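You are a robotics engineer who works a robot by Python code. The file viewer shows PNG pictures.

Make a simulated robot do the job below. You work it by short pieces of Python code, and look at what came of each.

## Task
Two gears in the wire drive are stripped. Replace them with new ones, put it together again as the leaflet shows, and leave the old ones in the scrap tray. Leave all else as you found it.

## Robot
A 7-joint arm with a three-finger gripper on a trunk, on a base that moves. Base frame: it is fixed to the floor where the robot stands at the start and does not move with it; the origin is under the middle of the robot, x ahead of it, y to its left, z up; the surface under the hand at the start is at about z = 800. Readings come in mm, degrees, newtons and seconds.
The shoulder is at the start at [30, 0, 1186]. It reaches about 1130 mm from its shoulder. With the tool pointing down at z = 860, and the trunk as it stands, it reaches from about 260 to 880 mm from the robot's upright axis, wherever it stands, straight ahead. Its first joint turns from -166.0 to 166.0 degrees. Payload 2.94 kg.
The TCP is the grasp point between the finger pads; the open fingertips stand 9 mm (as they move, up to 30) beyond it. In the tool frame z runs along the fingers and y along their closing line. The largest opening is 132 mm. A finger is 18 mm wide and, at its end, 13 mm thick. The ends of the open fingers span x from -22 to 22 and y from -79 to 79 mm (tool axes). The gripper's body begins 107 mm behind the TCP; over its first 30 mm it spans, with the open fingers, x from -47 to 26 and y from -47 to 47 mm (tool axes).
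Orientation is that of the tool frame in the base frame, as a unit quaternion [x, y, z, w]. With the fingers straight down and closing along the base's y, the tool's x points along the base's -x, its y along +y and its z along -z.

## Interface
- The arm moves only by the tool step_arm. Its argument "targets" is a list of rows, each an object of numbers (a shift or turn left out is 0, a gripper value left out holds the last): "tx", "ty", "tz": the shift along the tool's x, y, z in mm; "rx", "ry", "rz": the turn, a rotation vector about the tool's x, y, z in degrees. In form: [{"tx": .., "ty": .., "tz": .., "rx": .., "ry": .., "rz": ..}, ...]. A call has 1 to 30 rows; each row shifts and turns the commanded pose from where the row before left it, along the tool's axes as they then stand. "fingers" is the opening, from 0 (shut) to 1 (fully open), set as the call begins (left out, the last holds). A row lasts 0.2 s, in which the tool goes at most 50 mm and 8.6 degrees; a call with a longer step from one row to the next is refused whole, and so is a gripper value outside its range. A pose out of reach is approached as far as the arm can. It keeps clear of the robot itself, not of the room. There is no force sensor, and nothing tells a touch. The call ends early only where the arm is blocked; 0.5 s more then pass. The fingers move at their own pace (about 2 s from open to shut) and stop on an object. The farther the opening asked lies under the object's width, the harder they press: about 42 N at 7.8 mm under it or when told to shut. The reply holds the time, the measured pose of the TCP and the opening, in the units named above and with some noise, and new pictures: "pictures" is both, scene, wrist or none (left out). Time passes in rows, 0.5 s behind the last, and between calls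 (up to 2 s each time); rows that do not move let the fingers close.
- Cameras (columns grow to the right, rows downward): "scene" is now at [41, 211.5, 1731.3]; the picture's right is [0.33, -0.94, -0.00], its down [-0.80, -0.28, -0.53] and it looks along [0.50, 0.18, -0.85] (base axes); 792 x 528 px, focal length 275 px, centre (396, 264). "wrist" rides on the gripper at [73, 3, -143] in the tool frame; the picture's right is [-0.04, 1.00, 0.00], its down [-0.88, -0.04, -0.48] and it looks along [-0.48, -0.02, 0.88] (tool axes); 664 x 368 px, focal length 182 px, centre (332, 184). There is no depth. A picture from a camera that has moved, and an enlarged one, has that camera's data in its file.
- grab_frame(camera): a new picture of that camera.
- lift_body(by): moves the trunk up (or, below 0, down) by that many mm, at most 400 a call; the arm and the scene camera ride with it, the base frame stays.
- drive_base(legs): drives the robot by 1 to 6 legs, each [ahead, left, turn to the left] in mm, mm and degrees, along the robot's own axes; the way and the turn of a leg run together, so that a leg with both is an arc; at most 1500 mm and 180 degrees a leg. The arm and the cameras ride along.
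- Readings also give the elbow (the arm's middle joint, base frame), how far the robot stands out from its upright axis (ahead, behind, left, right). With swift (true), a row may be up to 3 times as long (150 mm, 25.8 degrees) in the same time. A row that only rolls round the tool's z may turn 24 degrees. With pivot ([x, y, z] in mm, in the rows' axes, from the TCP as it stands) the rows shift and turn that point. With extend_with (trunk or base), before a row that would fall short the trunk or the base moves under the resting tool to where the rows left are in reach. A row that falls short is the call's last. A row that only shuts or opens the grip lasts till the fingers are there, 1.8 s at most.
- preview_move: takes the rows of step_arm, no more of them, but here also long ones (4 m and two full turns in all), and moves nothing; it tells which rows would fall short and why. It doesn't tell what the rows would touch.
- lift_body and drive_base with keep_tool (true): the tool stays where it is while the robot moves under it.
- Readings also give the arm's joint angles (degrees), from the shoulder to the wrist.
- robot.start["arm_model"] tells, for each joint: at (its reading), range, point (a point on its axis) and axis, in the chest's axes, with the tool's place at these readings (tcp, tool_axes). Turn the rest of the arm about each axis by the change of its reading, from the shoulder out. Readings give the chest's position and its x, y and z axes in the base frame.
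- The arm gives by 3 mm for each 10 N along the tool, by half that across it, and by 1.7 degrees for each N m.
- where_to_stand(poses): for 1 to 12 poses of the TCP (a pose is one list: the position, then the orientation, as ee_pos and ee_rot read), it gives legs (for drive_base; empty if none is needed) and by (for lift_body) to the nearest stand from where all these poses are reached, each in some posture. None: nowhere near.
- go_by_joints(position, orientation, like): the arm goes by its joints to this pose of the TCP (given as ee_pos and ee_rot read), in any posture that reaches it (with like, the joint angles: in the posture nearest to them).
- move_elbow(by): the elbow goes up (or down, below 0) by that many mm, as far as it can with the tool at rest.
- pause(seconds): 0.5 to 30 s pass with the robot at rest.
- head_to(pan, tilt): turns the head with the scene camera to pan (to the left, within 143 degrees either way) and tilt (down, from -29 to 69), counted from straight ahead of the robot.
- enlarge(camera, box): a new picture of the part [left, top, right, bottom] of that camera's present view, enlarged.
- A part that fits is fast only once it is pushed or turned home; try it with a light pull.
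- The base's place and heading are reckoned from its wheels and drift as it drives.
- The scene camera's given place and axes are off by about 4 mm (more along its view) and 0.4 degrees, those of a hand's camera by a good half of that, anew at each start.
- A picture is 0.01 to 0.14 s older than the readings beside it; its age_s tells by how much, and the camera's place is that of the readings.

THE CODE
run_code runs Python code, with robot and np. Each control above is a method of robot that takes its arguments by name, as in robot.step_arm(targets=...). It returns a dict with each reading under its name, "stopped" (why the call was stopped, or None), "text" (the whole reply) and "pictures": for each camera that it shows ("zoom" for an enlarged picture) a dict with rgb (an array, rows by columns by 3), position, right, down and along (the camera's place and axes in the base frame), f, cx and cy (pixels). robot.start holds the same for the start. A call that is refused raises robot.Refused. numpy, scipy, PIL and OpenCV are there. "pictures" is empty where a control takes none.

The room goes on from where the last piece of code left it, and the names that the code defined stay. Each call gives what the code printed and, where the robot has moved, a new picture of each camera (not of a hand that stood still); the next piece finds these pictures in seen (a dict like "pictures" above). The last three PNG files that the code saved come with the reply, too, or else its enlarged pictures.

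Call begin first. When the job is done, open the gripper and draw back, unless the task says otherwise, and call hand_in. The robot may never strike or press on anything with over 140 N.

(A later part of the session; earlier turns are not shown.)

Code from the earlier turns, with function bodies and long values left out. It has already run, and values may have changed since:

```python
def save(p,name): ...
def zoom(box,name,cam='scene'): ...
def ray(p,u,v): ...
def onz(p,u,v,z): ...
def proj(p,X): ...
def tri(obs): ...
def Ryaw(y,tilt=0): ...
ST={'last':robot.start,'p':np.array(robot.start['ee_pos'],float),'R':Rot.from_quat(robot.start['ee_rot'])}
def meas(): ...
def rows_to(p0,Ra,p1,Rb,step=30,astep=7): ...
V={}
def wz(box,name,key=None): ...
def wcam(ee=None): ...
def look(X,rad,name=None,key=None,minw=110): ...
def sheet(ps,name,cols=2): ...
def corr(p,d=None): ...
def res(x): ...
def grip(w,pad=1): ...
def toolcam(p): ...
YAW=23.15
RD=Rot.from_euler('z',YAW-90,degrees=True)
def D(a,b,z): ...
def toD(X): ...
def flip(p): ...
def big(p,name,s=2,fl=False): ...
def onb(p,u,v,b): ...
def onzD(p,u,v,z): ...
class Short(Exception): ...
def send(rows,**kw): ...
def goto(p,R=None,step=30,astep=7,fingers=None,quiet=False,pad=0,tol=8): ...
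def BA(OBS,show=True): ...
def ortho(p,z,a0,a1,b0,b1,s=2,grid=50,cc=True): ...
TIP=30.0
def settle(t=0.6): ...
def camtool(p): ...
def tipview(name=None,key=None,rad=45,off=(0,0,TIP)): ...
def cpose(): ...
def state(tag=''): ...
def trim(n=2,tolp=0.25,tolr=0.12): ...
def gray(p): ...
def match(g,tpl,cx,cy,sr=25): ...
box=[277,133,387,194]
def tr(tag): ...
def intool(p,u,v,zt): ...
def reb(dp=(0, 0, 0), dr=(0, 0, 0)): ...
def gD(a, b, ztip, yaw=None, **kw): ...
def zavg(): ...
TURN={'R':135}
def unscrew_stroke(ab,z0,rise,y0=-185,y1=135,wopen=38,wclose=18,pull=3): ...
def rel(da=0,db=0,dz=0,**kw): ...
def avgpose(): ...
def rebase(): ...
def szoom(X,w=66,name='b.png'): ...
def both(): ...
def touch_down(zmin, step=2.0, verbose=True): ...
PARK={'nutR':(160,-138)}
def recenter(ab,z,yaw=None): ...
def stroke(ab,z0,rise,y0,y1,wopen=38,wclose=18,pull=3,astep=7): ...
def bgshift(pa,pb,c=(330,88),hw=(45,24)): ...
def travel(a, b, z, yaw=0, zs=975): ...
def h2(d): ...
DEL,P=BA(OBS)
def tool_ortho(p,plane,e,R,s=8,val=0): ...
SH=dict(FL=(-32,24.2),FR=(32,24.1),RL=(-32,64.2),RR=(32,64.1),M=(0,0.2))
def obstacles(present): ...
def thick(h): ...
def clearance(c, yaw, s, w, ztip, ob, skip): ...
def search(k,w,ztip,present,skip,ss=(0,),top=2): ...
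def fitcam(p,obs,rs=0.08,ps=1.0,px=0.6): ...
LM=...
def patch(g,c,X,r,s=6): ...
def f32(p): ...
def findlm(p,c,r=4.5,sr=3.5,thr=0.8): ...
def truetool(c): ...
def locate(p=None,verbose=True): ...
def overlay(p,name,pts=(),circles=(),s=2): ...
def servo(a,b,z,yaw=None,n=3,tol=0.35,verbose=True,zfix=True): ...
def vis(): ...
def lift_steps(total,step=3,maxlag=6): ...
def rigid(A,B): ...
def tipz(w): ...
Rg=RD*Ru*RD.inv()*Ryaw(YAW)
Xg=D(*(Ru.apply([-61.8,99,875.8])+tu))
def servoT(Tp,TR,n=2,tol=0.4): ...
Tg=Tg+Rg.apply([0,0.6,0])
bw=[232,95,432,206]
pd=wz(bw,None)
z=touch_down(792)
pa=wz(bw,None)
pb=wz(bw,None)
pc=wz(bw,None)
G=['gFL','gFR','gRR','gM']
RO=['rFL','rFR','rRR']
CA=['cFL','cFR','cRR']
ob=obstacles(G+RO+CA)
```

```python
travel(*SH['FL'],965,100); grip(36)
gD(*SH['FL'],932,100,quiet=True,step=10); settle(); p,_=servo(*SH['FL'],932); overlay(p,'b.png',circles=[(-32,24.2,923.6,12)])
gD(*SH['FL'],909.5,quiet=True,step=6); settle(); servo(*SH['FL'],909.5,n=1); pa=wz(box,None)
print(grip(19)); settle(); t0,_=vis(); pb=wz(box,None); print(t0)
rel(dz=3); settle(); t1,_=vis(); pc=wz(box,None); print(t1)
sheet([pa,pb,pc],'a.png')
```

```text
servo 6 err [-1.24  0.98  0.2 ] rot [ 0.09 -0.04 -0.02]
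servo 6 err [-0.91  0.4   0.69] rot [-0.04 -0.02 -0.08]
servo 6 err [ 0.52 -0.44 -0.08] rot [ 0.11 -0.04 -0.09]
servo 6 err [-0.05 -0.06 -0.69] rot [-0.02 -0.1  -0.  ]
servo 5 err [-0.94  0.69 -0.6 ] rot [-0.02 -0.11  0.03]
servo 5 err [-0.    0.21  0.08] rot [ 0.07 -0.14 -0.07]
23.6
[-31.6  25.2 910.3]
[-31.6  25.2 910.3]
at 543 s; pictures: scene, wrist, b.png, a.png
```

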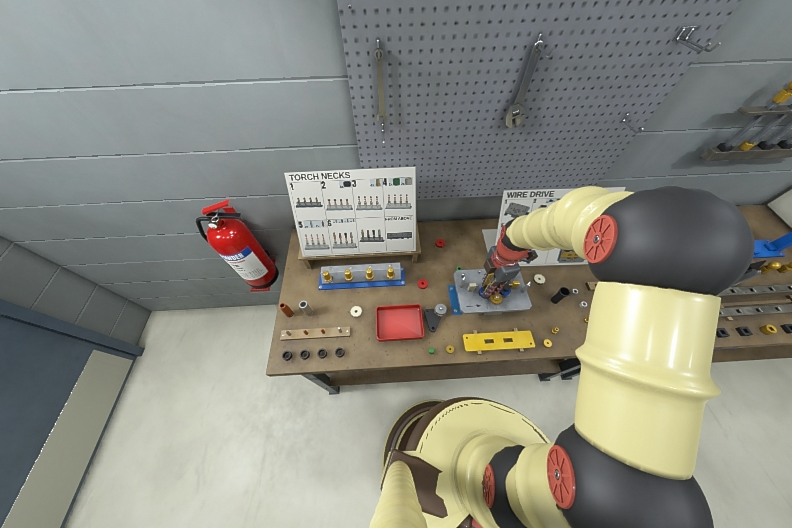

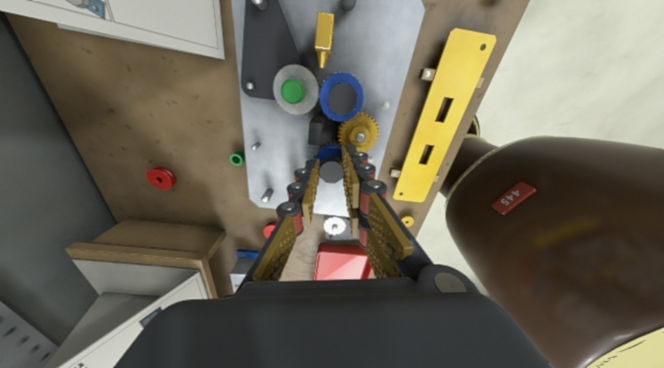

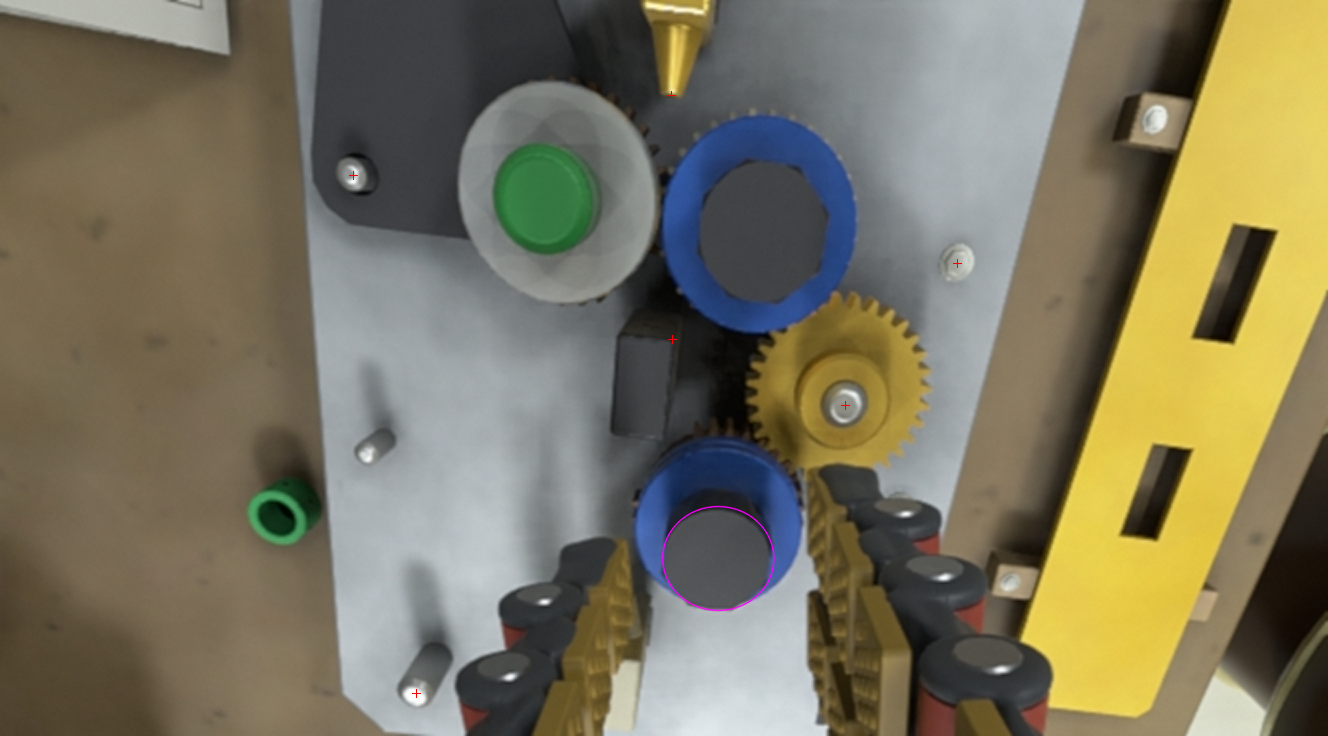

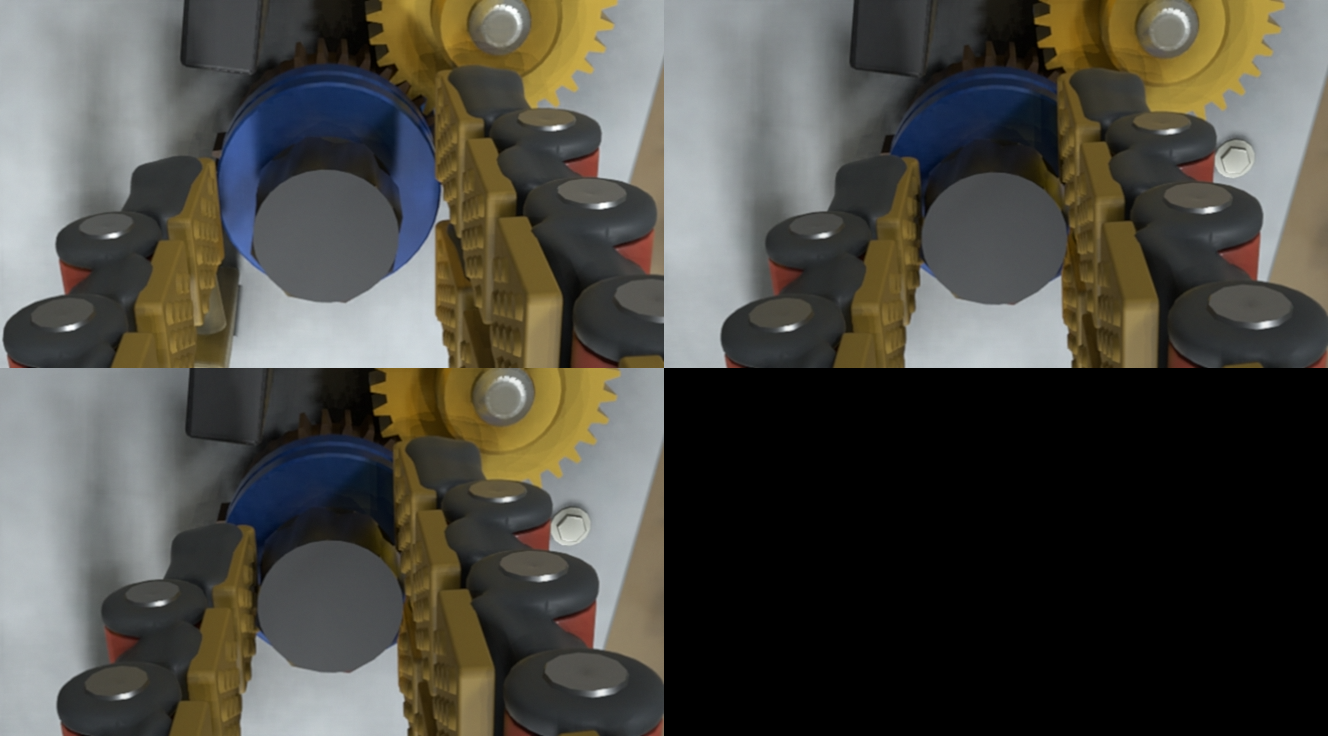

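```python
rel(dz=-2.2); grip(16)
a_,b_=SH['FL']
t=toD(ST['p']); 
ps=[]
for y in (108,120,135):
    gD(a_+0.2,b_+0.5,910.5,y,quiet=True,astep=4); settle(); locate(); ps.append(wz(box,None))
rel(dz=3); settle(); locate(); ps.append(wz(box,None))
sheet(ps,'a.png')
```

```text
locate 6 / 6 rms 0.81 corr [-0.2  -0.12  1.25] tip [-32.04  25.28 910.13] -cmd [-0.24  0.58 -0.37] rot [-0.01  0.15 -0.43]
locate 5 / 5 rms 0.68 corr [0.15 1.59 0.23] tip [-32.15  25.38 910.61] -cmd [-0.35  0.68  0.11] rot [-0.15  0.17 -0.04]
locate 7 / 9 rms 0.95 corr [ 0.1  -0.33  0.55] tip [-32.58  25.23 910.05] -cmd [-0.78  0.53 -0.45] rot [-0.13  0.09 -0.02]
locate 7 / 9 rms 0.88 corr [ 0.09 -0.33  0.48] tip [-32.58  25.25 910.05] -cmd [-0.78  0.55 -3.45] rot [-0.08  0.11 -0.01]
at 550 s; pictures: scene, wrist, a.png
```

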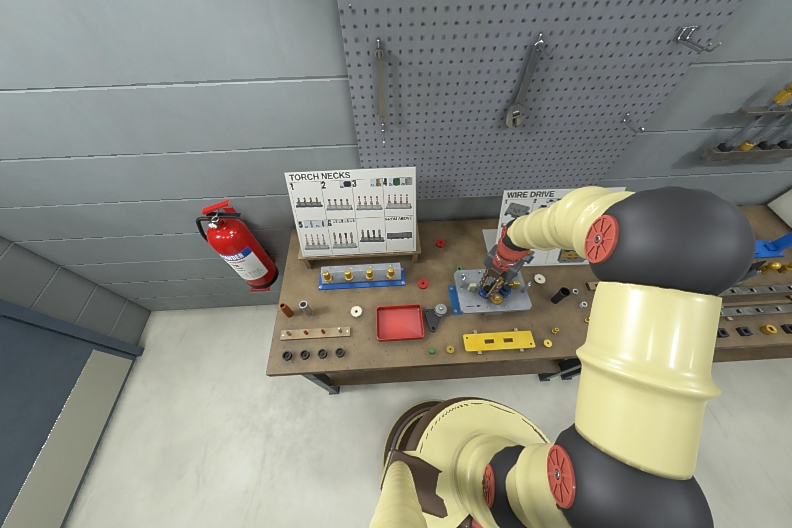

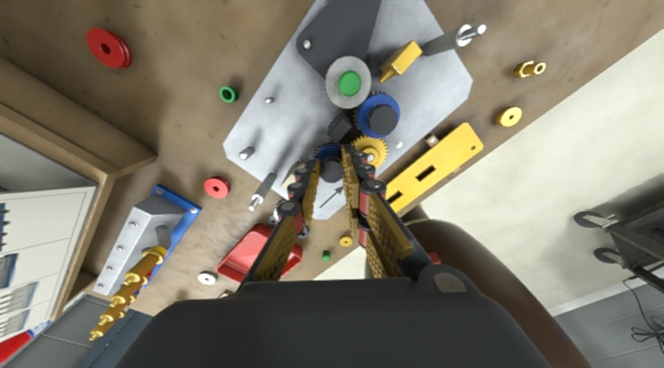

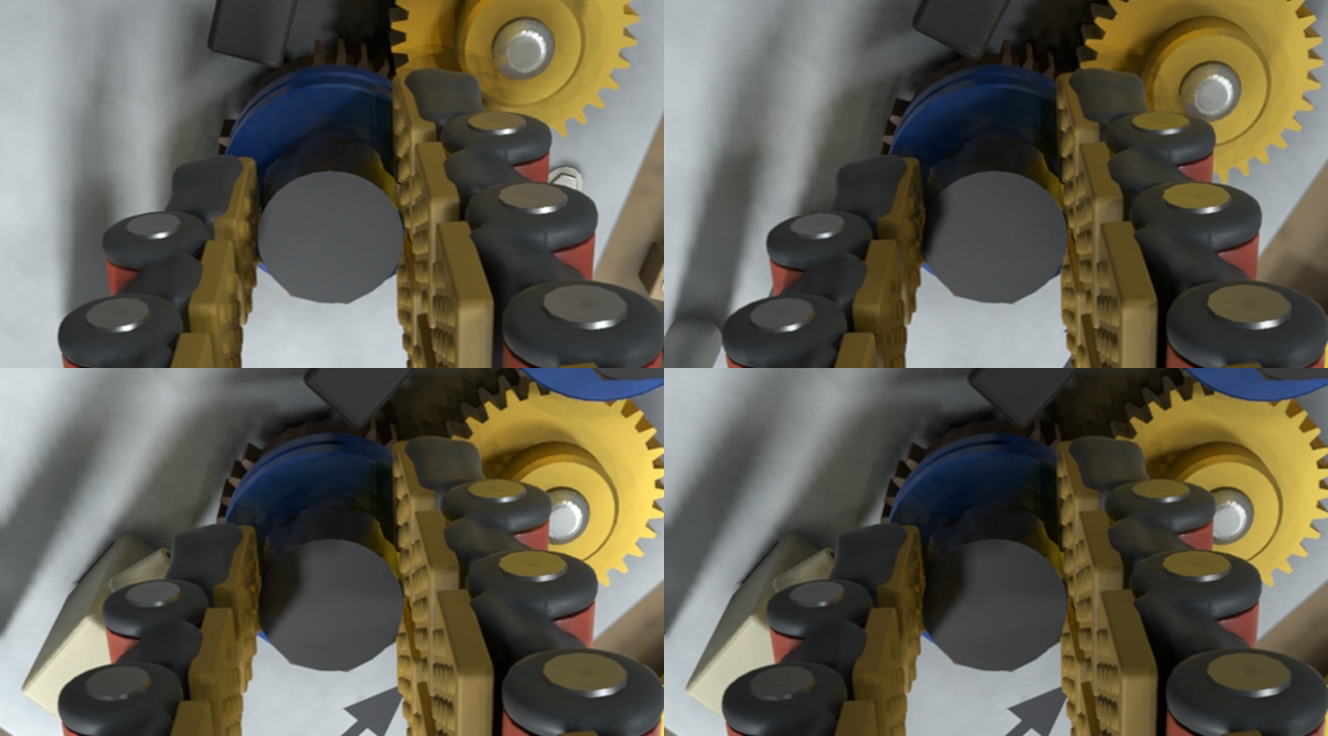

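```python
def locate(p=None,verbose=True):
    if p is None:
        c=corr(wcam()); uv=proj(c,np.array([P[n] for n in LM])); x0,y0=uv.min(0)-10; x1,y1=uv.max(0)+10
        x0=max(x0,0);y0=max(y0,0);x1=min(x1,664);y1=min(y1,285)
        w=min(max(x1-x0,200),330); h=w*368/664; xc=np.clip((x0+x1)/2,w/2,664-w/2)
        ny=int(np.ceil(max((y1-y0-20)/(h-20),1))); ys=[(y0+y1)/2] if ny==1 else np.linspace(y0+h/2,y1-h/2,ny)
        tiles=[]
        for yc in ys:
            yc=np.clip(yc,h/2,368-h/2); tiles.append(wz([int(xc-w/2),int(yc-h/2),int(xc+w/2),int(yc+h/2)],None))
    else: tiles=[p]
    p=tiles[int(np.argmin([abs(proj(corr(t),D(0,45,900))[1]-184) for t in tiles]))]; obs={}
    for t in tiles:
        for n,uv in findlm(t,corr(t)).items(): obs[n]=(uv-[t['cx'],t['cy']])/t['f']*p['f']+[p['cx'],p['cy']]
    c,x,r=fitcam(p,obs)
    good={n:obs[n] for n,e in zip(obs,r) if e<1.6*max(1,p['f']/700)}
    if len(good)>=3: c,x,r=fitcam(p,good)
    p['fit']=c; p['lm']=good; e,R=truetool(c); tip=toD(e+R.apply([0,0,TIP]))
    if verbose:
        with np.printoptions(precision=2): print('locate',len(good),'/',len(obs),'rms',round(float(np.sqrt((r**2).mean())),2),'tip',tip,'-cmd',tip-toD(ST['p']+ST['R'].apply([0,0,TIP])),'rot',RD.inv().apply(np.degrees((R*ST['R'].inv()).as_rotvec())))
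    return p,e,R
def vstroke(ab,z0,rise,y0,y1,wopen=34,wclose=16,pull=3,astep=7,zback=3):
    if ST['last']['width']<wopen-2: grip(wopen)
    rebase(); gD(*ab,z0+zback,quiet=True,step=5); gD(*ab,z0+zback,y0,quiet=True,astep=8.5); settle(0.5)
    servo(*ab,z0+zback,n=1,verbose=False); gD(*ab,z0,quiet=True); servo(*ab,z0,n=1,tol=0.5)
    w=grip(wclose); settle(0.5); pa=wz(box,None)
    gD(*ab,z0+rise,y1,astep=astep,quiet=True); settle(0.5); p,e0,R=locate(); pb=wz(box,None)
    if not pull: return 0,[pa,pb]
    rel(dz=pull); settle(0.5); p,e1,R=locate(); pc=wz(box,None)
    d=e1[2]-e0[2]
    if d<1.0: rel(dz=-pull)
    return d,[pa,pb,pc]
rel(dz=-3); TURN['FL']=35; ps=[]
for i in range(2):
    d,q=vstroke(SH['FL'],915+TURN['FL']/360,1.2,-170,140); TURN['FL']+=310; ps+=q; print(TURN,d,ST['last']['joint angles'],ST['last']['width'])
    if d>1.0: break
sheet(ps,'a.png',3)
```

```text
servo 4 err [-0.72 -0.25  0.41] rot [ 0.14 -0.1   0.28]
servo 4 err [-0.5  -0.2   0.35] rot [ 0.12 -0.11  0.28]
locate 3 / 6 rms 0.62 tip [-32.45  24.65 916.3 ] -cmd [-0.45  0.45  0.  ] rot [-0.08 -0.16  0.35]
locate 3 / 6 rms 0.64 tip [-32.45  24.65 916.29] -cmd [-0.45  0.45 -3.  ] rot [-0.1  -0.11  0.42]
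{'R': 1095, 'L': 1200, 'FL': 345} -0.007437388808853029 [-8.7, 8.8, 38.1, 97.9, 0.0, 34.7, -155.0] 23.9
servo 4 err [-0.08  0.87  0.14] rot [ 0.15  0.38 -0.28]
servo 4 err [-0.58 -0.77 -0.58] rot [0.11 0.06 0.03]
locate 3 / 6 rms 0.47 tip [-32.77  24.85 917.04] -cmd [-0.77  0.65 -0.12] rot [ 0.35 -0.07  0.23]
locate 3 / 6 rms 0.44 tip [-32.76  24.84 917.03] -cmd [-0.76  0.64 -3.12] rot [ 0.37 -0.1   0.21]
{'R': 1095, 'L': 1200, 'FL': 655} -0.004813446277807998 [-8.7, 8.8, 37.8, 98.4, 0.0, 34.3, -154.8] 23.8
at 605 s; pictures: scene, wrist, a.png
```

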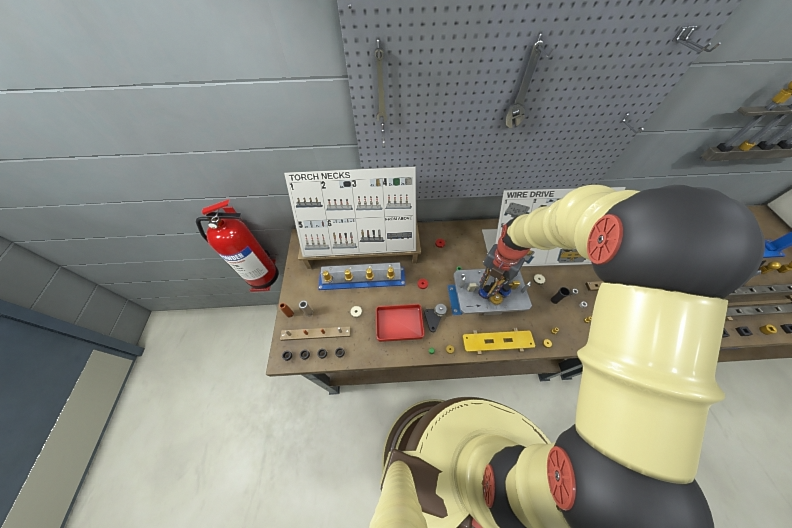

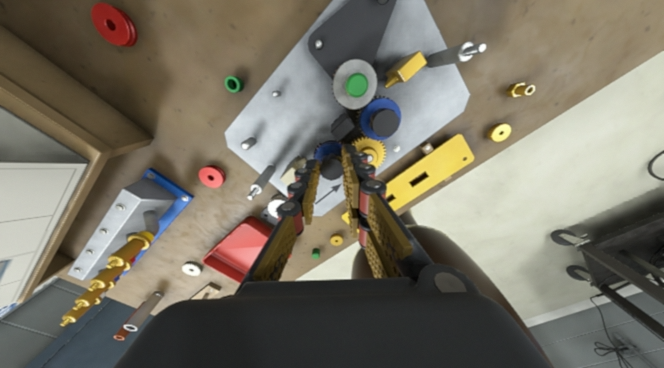

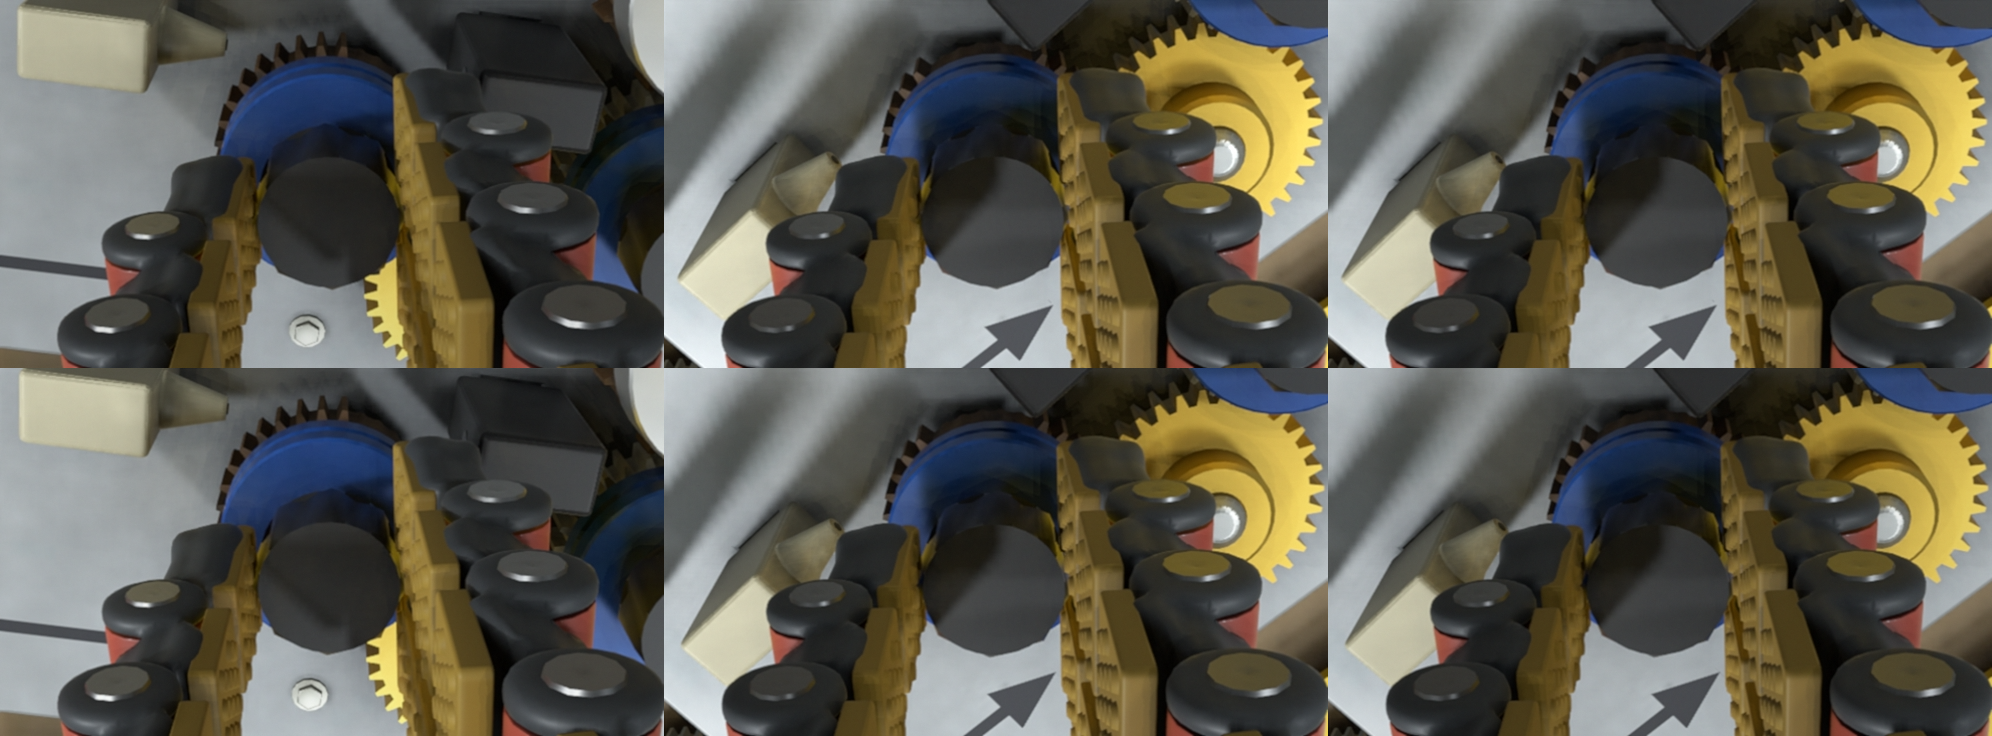

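```python
ps=[]
for i in range(2):
    d,q=vstroke(SH['FL'],915+TURN['FL']/360,1.2,-170,100); TURN['FL']+=270; ps+=q; print(TURN,d,ST['last']['joint angles'],ST['last']['width'])
    if d>1.0: break
sheet(ps,'a.png',3)
```

```text
servo 4 err [ 0.14  0.23 -0.24] rot [-0.39  0.02 -0.14]
locate 7 / 8 rms 0.58 tip [-32.49  25.21 917.09] -cmd [-0.49  1.01 -0.92] rot [ 0.13 -0.01  0.  ]
locate 7 / 8 rms 0.57 tip [-32.48  25.22 917.12] -cmd [-0.48  1.02 -3.9 ] rot [ 0.02 -0.    0.02]
{'R': 1095, 'L': 1200, 'FL': 925} 0.02843227127038972 [-8.7, 9.0, 37.6, 98.3, 0.0, 34.7, -114.5] 23.8
servo 4 err [0.07 0.24 0.7 ] rot [-0.16  0.14 -0.15]
locate 7 / 9 rms 0.57 tip [-32.38  24.6  917.89] -cmd [-0.38  0.4  -0.88] rot [-0.   -0.07  0.11]
locate 7 / 8 rms 0.55 tip [-32.05  24.36 920.05] -cmd [-0.05  0.16 -1.72] rot [-0.14  0.02  0.11]
{'R': 1095, 'L': 1200, 'FL': 1195} 2.1542999438228208 [-8.6, 9.0, 37.3, 98.2, 0.0, 35.2, -114.7] 23.6
at 652 s; pictures: scene, wrist, a.png
```

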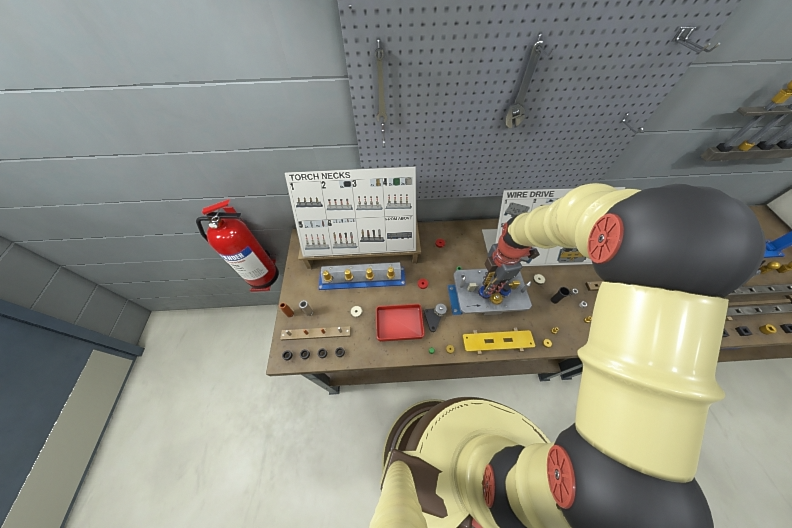

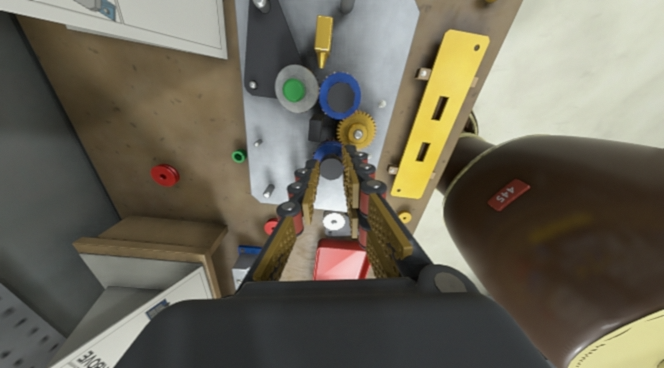

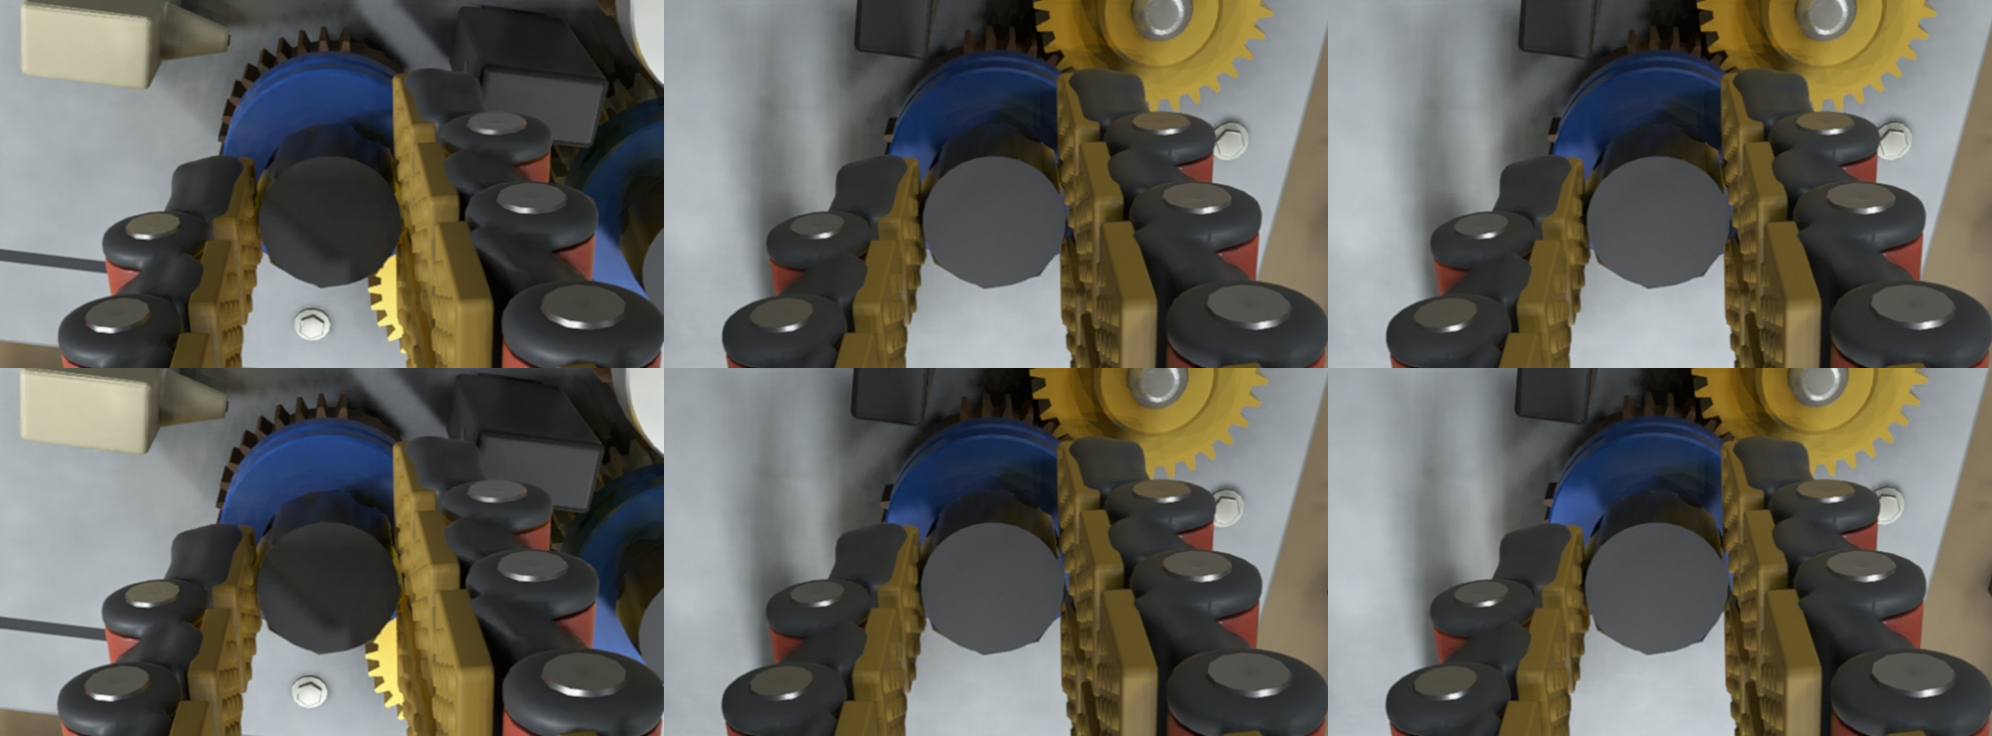

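```python
ok=lift_steps(16,step=4); assert ok
V['cFLheld']=pa=wz(box,None)
rel(dz=25,step=10); settle(); pb=wz(box,None); q=szoom(D(-32,24,925),33)
sheet([pa,pb],'a.png')
```

```text
up 4 [-29.7  24.1 924.6] lag -0.5 8
up 8 [-30.9  24.6 929.2] lag -1.2 8
up 12 [-31.1  23.9 933. ] lag -0.9 9
up 16 [-31.4  24.5 937.1] lag -1.0 9
at 656 s; pictures: scene, wrist, b.png, a.png
```

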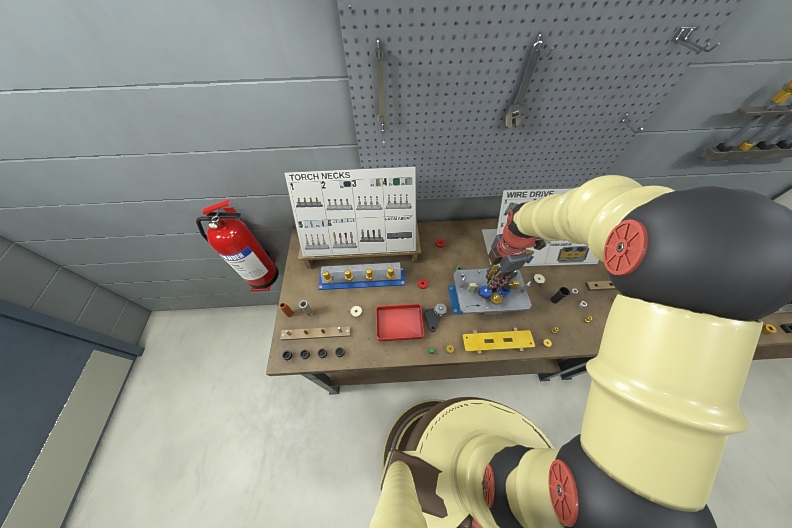

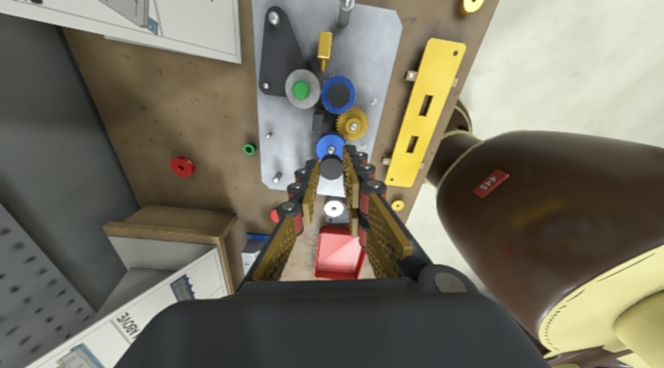

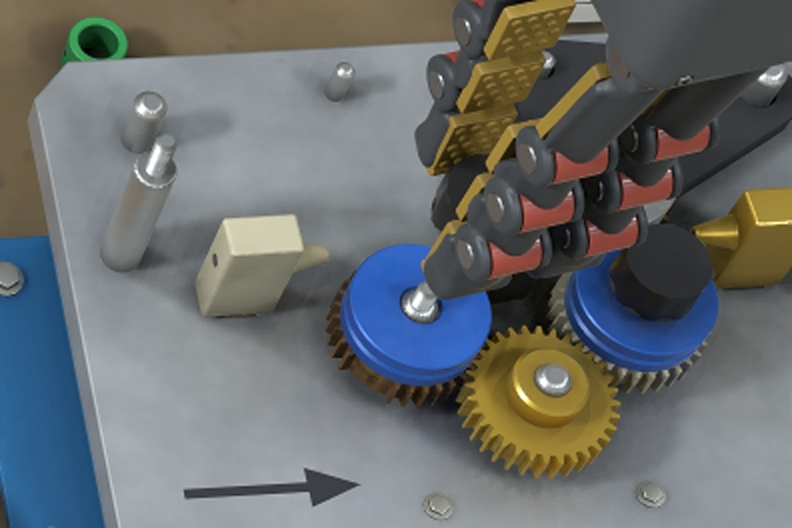

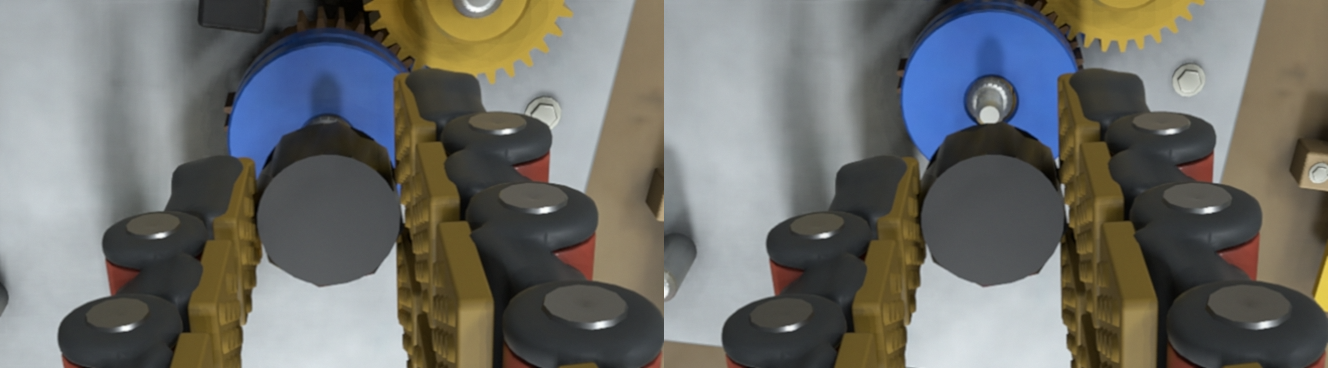

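```python
def park(name,ab,zstart,wopen,yaw=0,zmin=796,zs=975):
    PARK[name]=ab
    travel(*ab,zstart,yaw,zs=zs); z=touch_down(zmin,verbose=False); print('contact',z); assert z is not None
    rel(dz=2.2); pa=wz(box,None); grip(wopen); settle(); pb=wz(box,None); t=state()
    PARK[name+'_z']=z; V[name+'park0']=pb
    rel(dz=28,step=10); settle(); pc=wz(box,None); V[name+'park1']=pc
    return [pa,pb,pc]
ps=park('cFL',(-288,-138),818,36)
def offs(k,yaw,s,sy=0):
    R=RD.inv()*Ryaw(YAW+yaw); return tuple(np.array(SH[k])-s*R.apply([1,0,0])[:2]-sy*R.apply([0,1,0])[:2])
travel(*SH['FL'],960,76); grip(47)
gD(*SH['FL'],925,76,quiet=True,step=10); settle(); p,_=servo(*SH['FL'],925)
pz=look(D(-32,24,905),30,None,'rFL0'); pz['fit']=dict(p['fit'],f=pz['f'],cx=pz['cx'],cy=pz['cy'])
overlay(pz,'b.png',circles=[(-32,24.2,905,19.6),(-32,24.2,905,5.7),(-32,24.2,918,2)]); sheet(ps,'a.png')
```

```text
contact 807.2626961822209
 tip [-285.68 -137.55  807.06] -cmd [ 2.32  0.45 -1.14] roterr [-0.18  0.3   0.08] | read-cmd [-0.17  0.16  0.  ] w 35.4
servo 10 err [-0.23  1.55  0.45] rot [-0.25 -0.06 -0.22]
servo 9 err [ 0.31  0.46 -0.46] rot [-0.17 -0.11 -0.13]
servo 10 err [ 0.78 -0.27 -0.12] rot [-0.22 -0.05 -0.15]
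servo 10 err [-0.73  0.09  0.31] rot [-0.19 -0.07 -0.15]
at 681 s; pictures: scene, wrist, b.png, a.png
```

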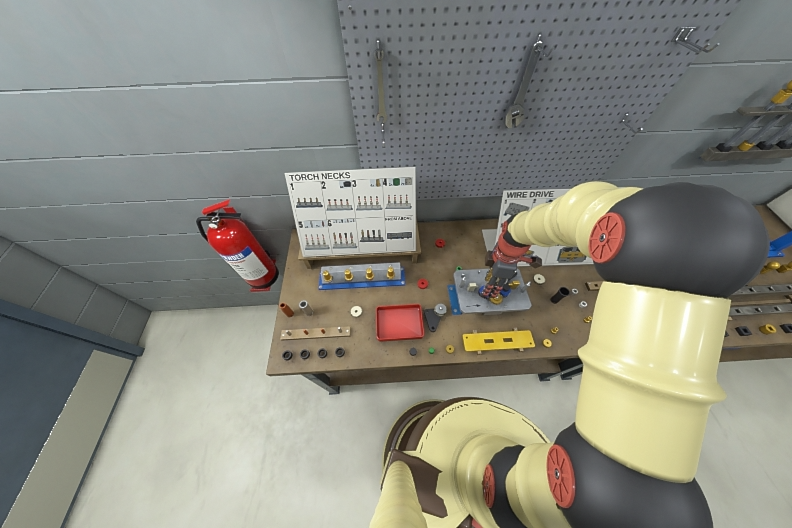

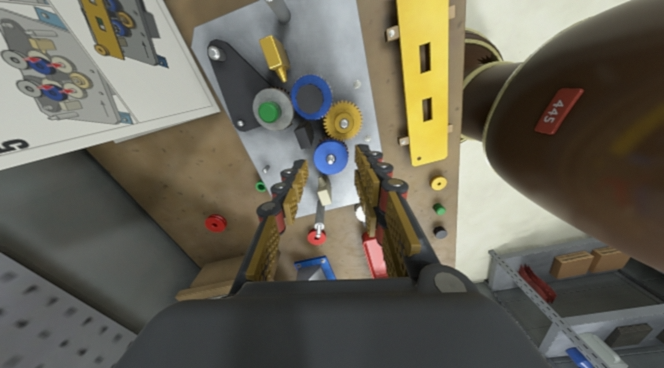

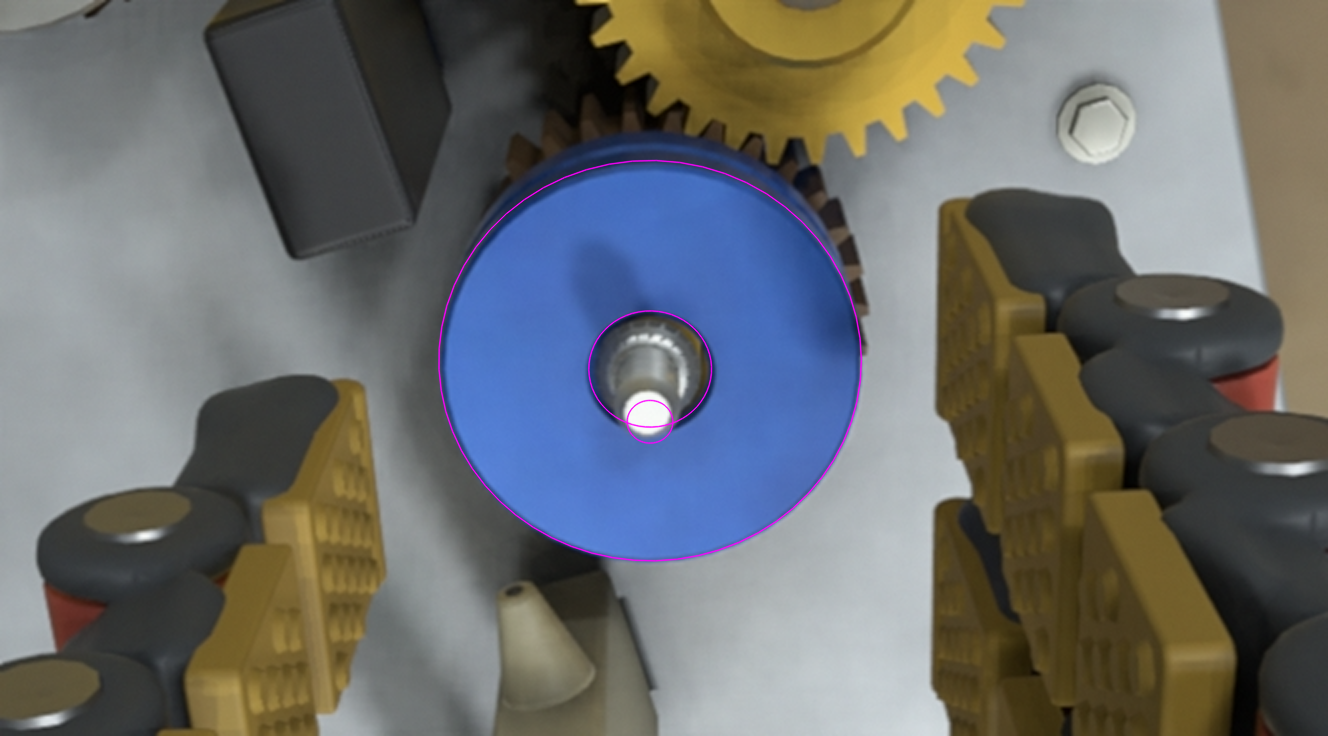

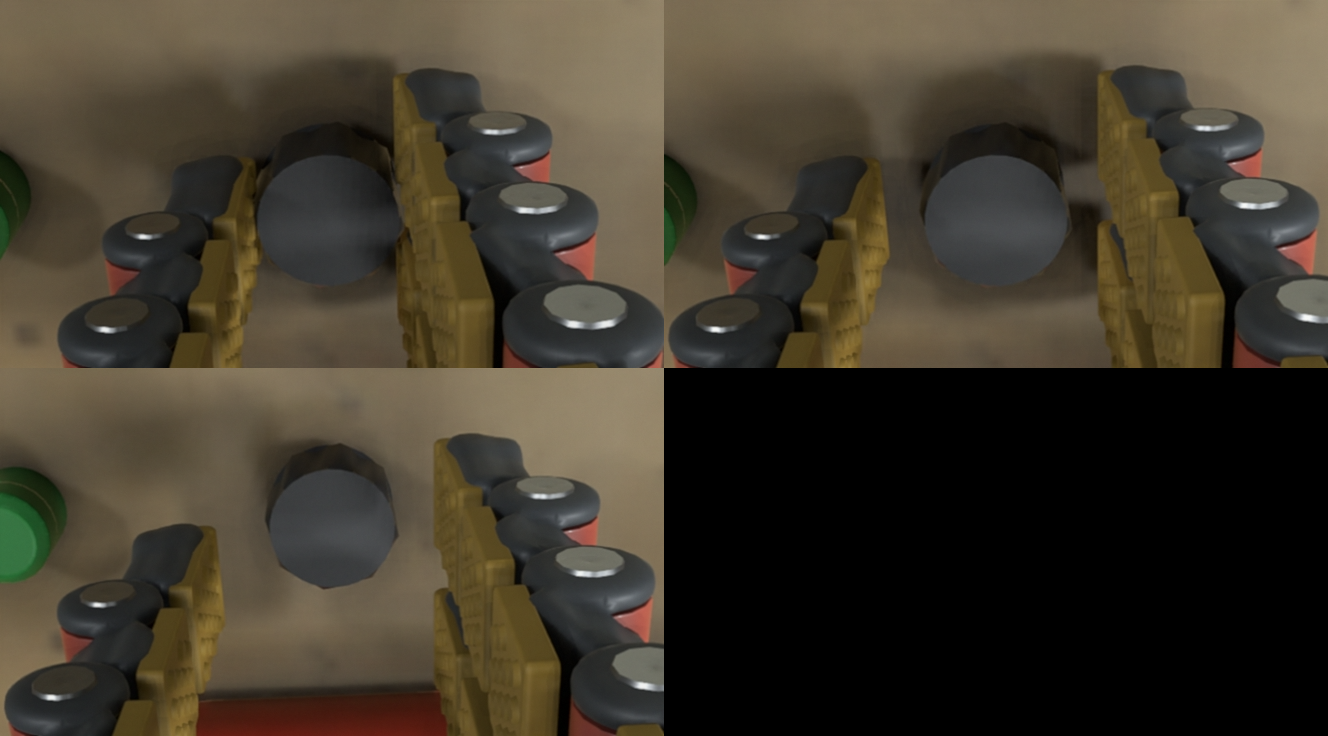

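```python
c1=dict(V['s1w']['fit'],f=V['s1']['f'],cx=V['s1']['cx'],cy=V['s1']['cy'])
print('brass',onb(c1,660/2,20/2,-21.05),onb(c1,660/2,104/2,-21.05),'hub',onb(c1,655/2,147/2,-10.3),onb(c1,655/2,222/2,-10.3))
print('gear FR',onb(c1,376/2,133/2,2.85),onb(c1,376/2,219/2,2.85))
print('roll FR',onb(c1,395/2,220/2,4.6),onb(c1,395/2,262/2,4.6),onb(c1,395/2,318/2,4.9))
print('knob',onb(c1,385/2,359/2,16),onb(c1,385/2,377/2,12),onb(c1,385/2,497/2,12))
print('gear FL',onb(c1,930/2,113/2,2.85),onb(c1,930/2,197/2,2.85))
print('collar',onb(c1,390/2,103/2,12),onb(c1,920/2,83/2,12))
```

```text
brass [ -1.7 -21.1 884.9] [ -1.4 -21.1 894.8] hub [ -0.6 -10.3 894.2] [ -0.3 -10.3 903.1]
gear FR [ 31.7   2.8 884.2] [ 31.5   2.8 895.1]
roll FR [ 29.6   4.6 894.5] [ 29.5   4.6 899.8] [ 29.4   4.9 906.5]
knob [ 32.2  16.  906.9] [ 31.5  12.  910.8] [ 31.3  12.  925.2]
gear FL [-32.    2.8 884.5] [-31.2   2.8 895.2]
collar [ 31.5  12.  875.4] [-32.2  12.  875.6]
at 681 s; pictures: none, as the robot has not moved
```

```python
def descend(ab,z,step=3,maxlag=2.5,n_servo=1):
    # go down in steps, checking by picture that the hand follows
    while True:
        zc=ST['p'][2]-TIP; zn=max(z,zc-step)
        gD(*ab,zn,quiet=True,step=4); t,p=vis(); err=t-[*ab,zn]
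        print('  down',round(zn,1),'err',err,len(p['lm']))
        if err[2]>maxlag: print('BLOCKED'); return False
        if zn<=z+1e-6: return True
        if np.linalg.norm(err[:2])>0.7 and len(p['lm'])>=4:
            ST['p']=ST['p']+RD.apply([err[0]*0.6,err[1]*0.6,0])
gD(*SH['FL'],915,quiet=True,step=5)
ok=descend(SH['FL'],896.5,step=6); assert ok
servo(*SH['FL'],896.5,n=1,tol=0.5); pa=wz(box,None)
print(grip(32)); settle(); t0,_=vis(); pb=wz(box,None); V['rFLheld0']=pb; print(t0)
ok=lift_steps(24,step=4,maxlag=4); pc=wz(box,None); V['rFLheld1']=pc
sheet([pa,pb,pc],'a.png')
```

```text
down 909.0 err [ 0.4 -0.4  0.5] 8
  down 903.0 err [-0.1 -1.  -0. ] 7
  down 897.0 err [0.3 0.1 0.7] 7
  down 896.5 err [ 0.2 -0.2  0.6] 7
servo 7 err [ 0.16 -0.17  0.59] rot [-0.14 -0.12 -0.29]
37.6
[-32.   24.6 897.4]
up 4 [-32.   24.4 899.6] lag 1.7 8
up 8 [-31.9  24.4 902.9] lag 2.5 10
up 12 [-31.9  24.2 908.2] lag 1.2 9
up 16 [-32.   23.8 912. ] lag 1.4 9
up 20 [-31.8  23.8 916.4] lag 1.0 9
up 24 [-31.3  24.4 920.4] lag 1.0 9
at 690 s; pictures: scene, wrist, a.png
```

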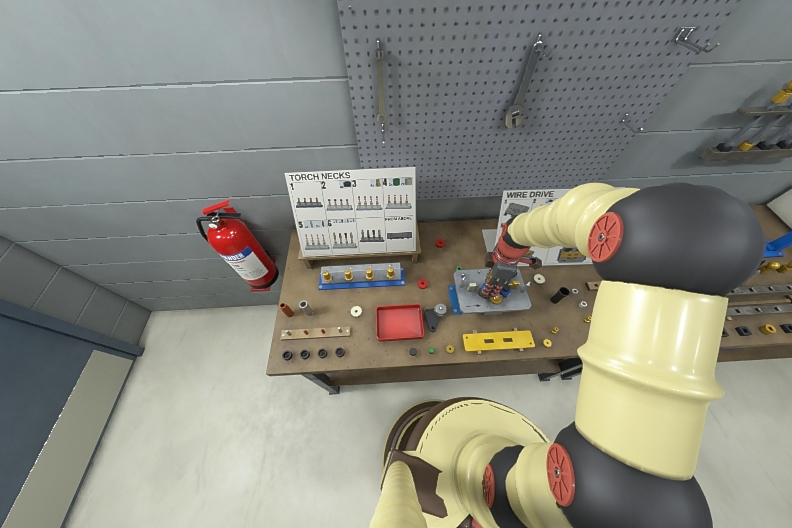

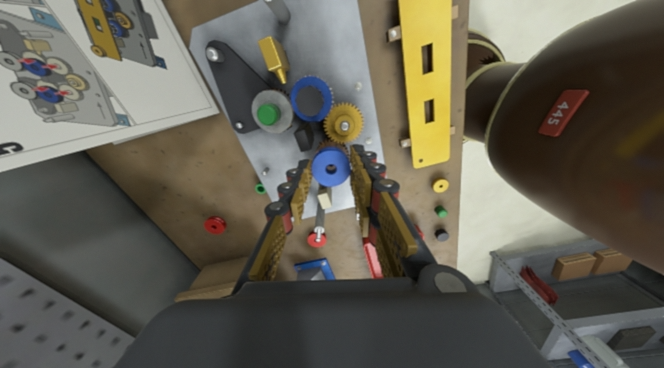

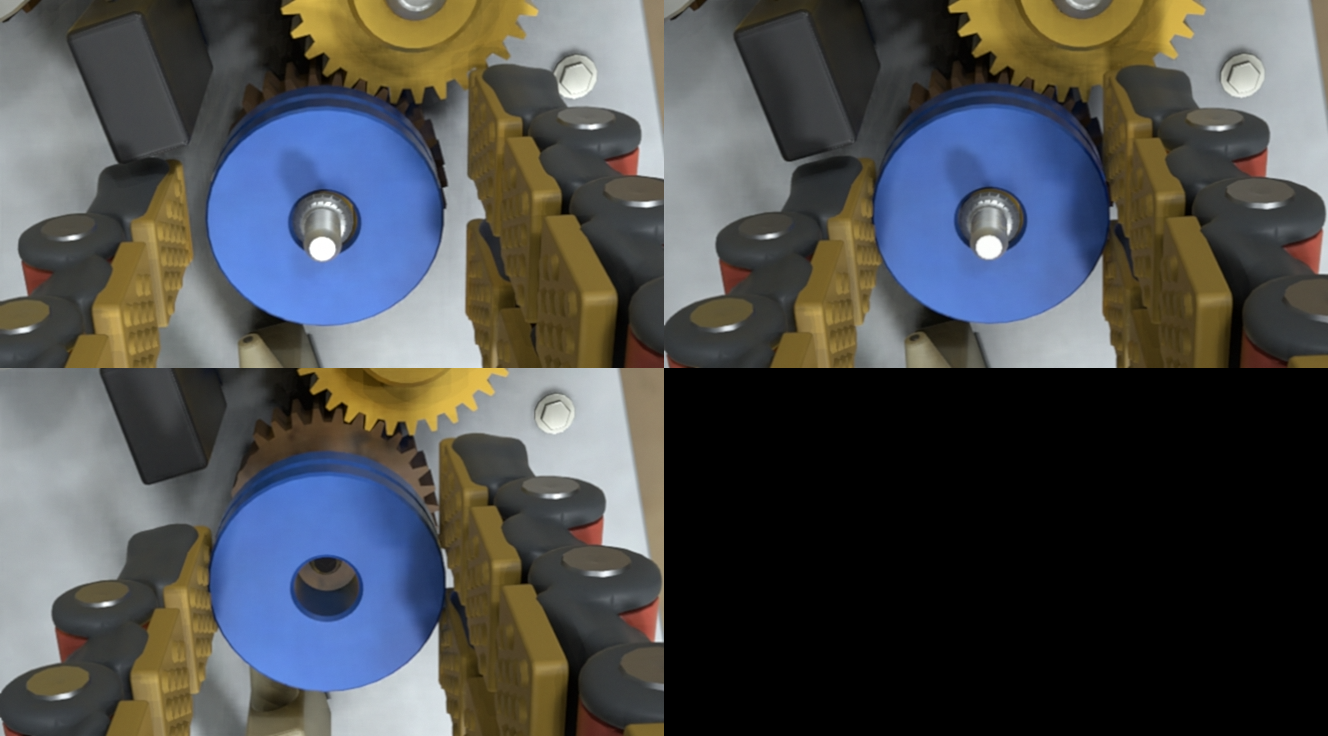

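```python
rel(dz=20,step=10)
ps=park('rFL',(-362,-138),811,48)
G=['gFL','gFR','gRR','gM'];RO=['rFR','rRR'];CA=['cFR','cRR']
ob=obstacles(G+RO+CA)
for s_ in (2,3,4,5,6,7):
    L=sorted([(round(float(clearance(SH['FL'],y,s_,48,886,ob,['gFL','shaftFL','shaftRL','collarRL','collarFL'])[0]),1),y) for y in range(50,90,1)],reverse=True)[:2]; print(s_,L)
ab=offs('FL',64,6)
travel(*ab,960,64); gD(*ab,922,64,quiet=True,step=10); settle(); p,_=servo(*ab,922,n=2)
pz=look(D(-32,24,895),33,None,'gFL0'); pz['fit']=dict(p['fit'],f=pz['f'],cx=pz['cx'],cy=pz['cy'])
overlay(pz,'b.png',circles=[(-32,24.2,895,21.25),(-32,24.2,895,5.7),(-32,24.2,916,2),(0,0.2,895,21.25)]); sheet(ps,'a.png')
```

```text
contact 802.2370489472501
 tip [-362.23 -137.27  803.52] -cmd [-0.23  0.73  0.32] roterr [ 0.02 -0.01  0.18] | read-cmd [-0.6   0.85 -0.5 ] w 47.8
2 [(1.9, 67), (1.6, 66)]
3 [(2.7, 67), (2.6, 66)]
4 [(3.6, 66), (3.5, 67)]
5 [(4.6, 66), (4.4, 67)]
6 [(5.6, 66), (5.2, 67)]
7 [(6.5, 66), (6.0, 67)]
servo 11 err [ 0.07  0.87 -2.81] rot [-0.09  0.18  0.25]
servo 11 err [-0.48  0.31 -0.54] rot [-0.12  0.16  0.26]
servo 11 err [-0.07  0.5  -0.13] rot [-0.11  0.15  0.25]
at 714 s; pictures: scene, wrist, b.png, a.png
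```

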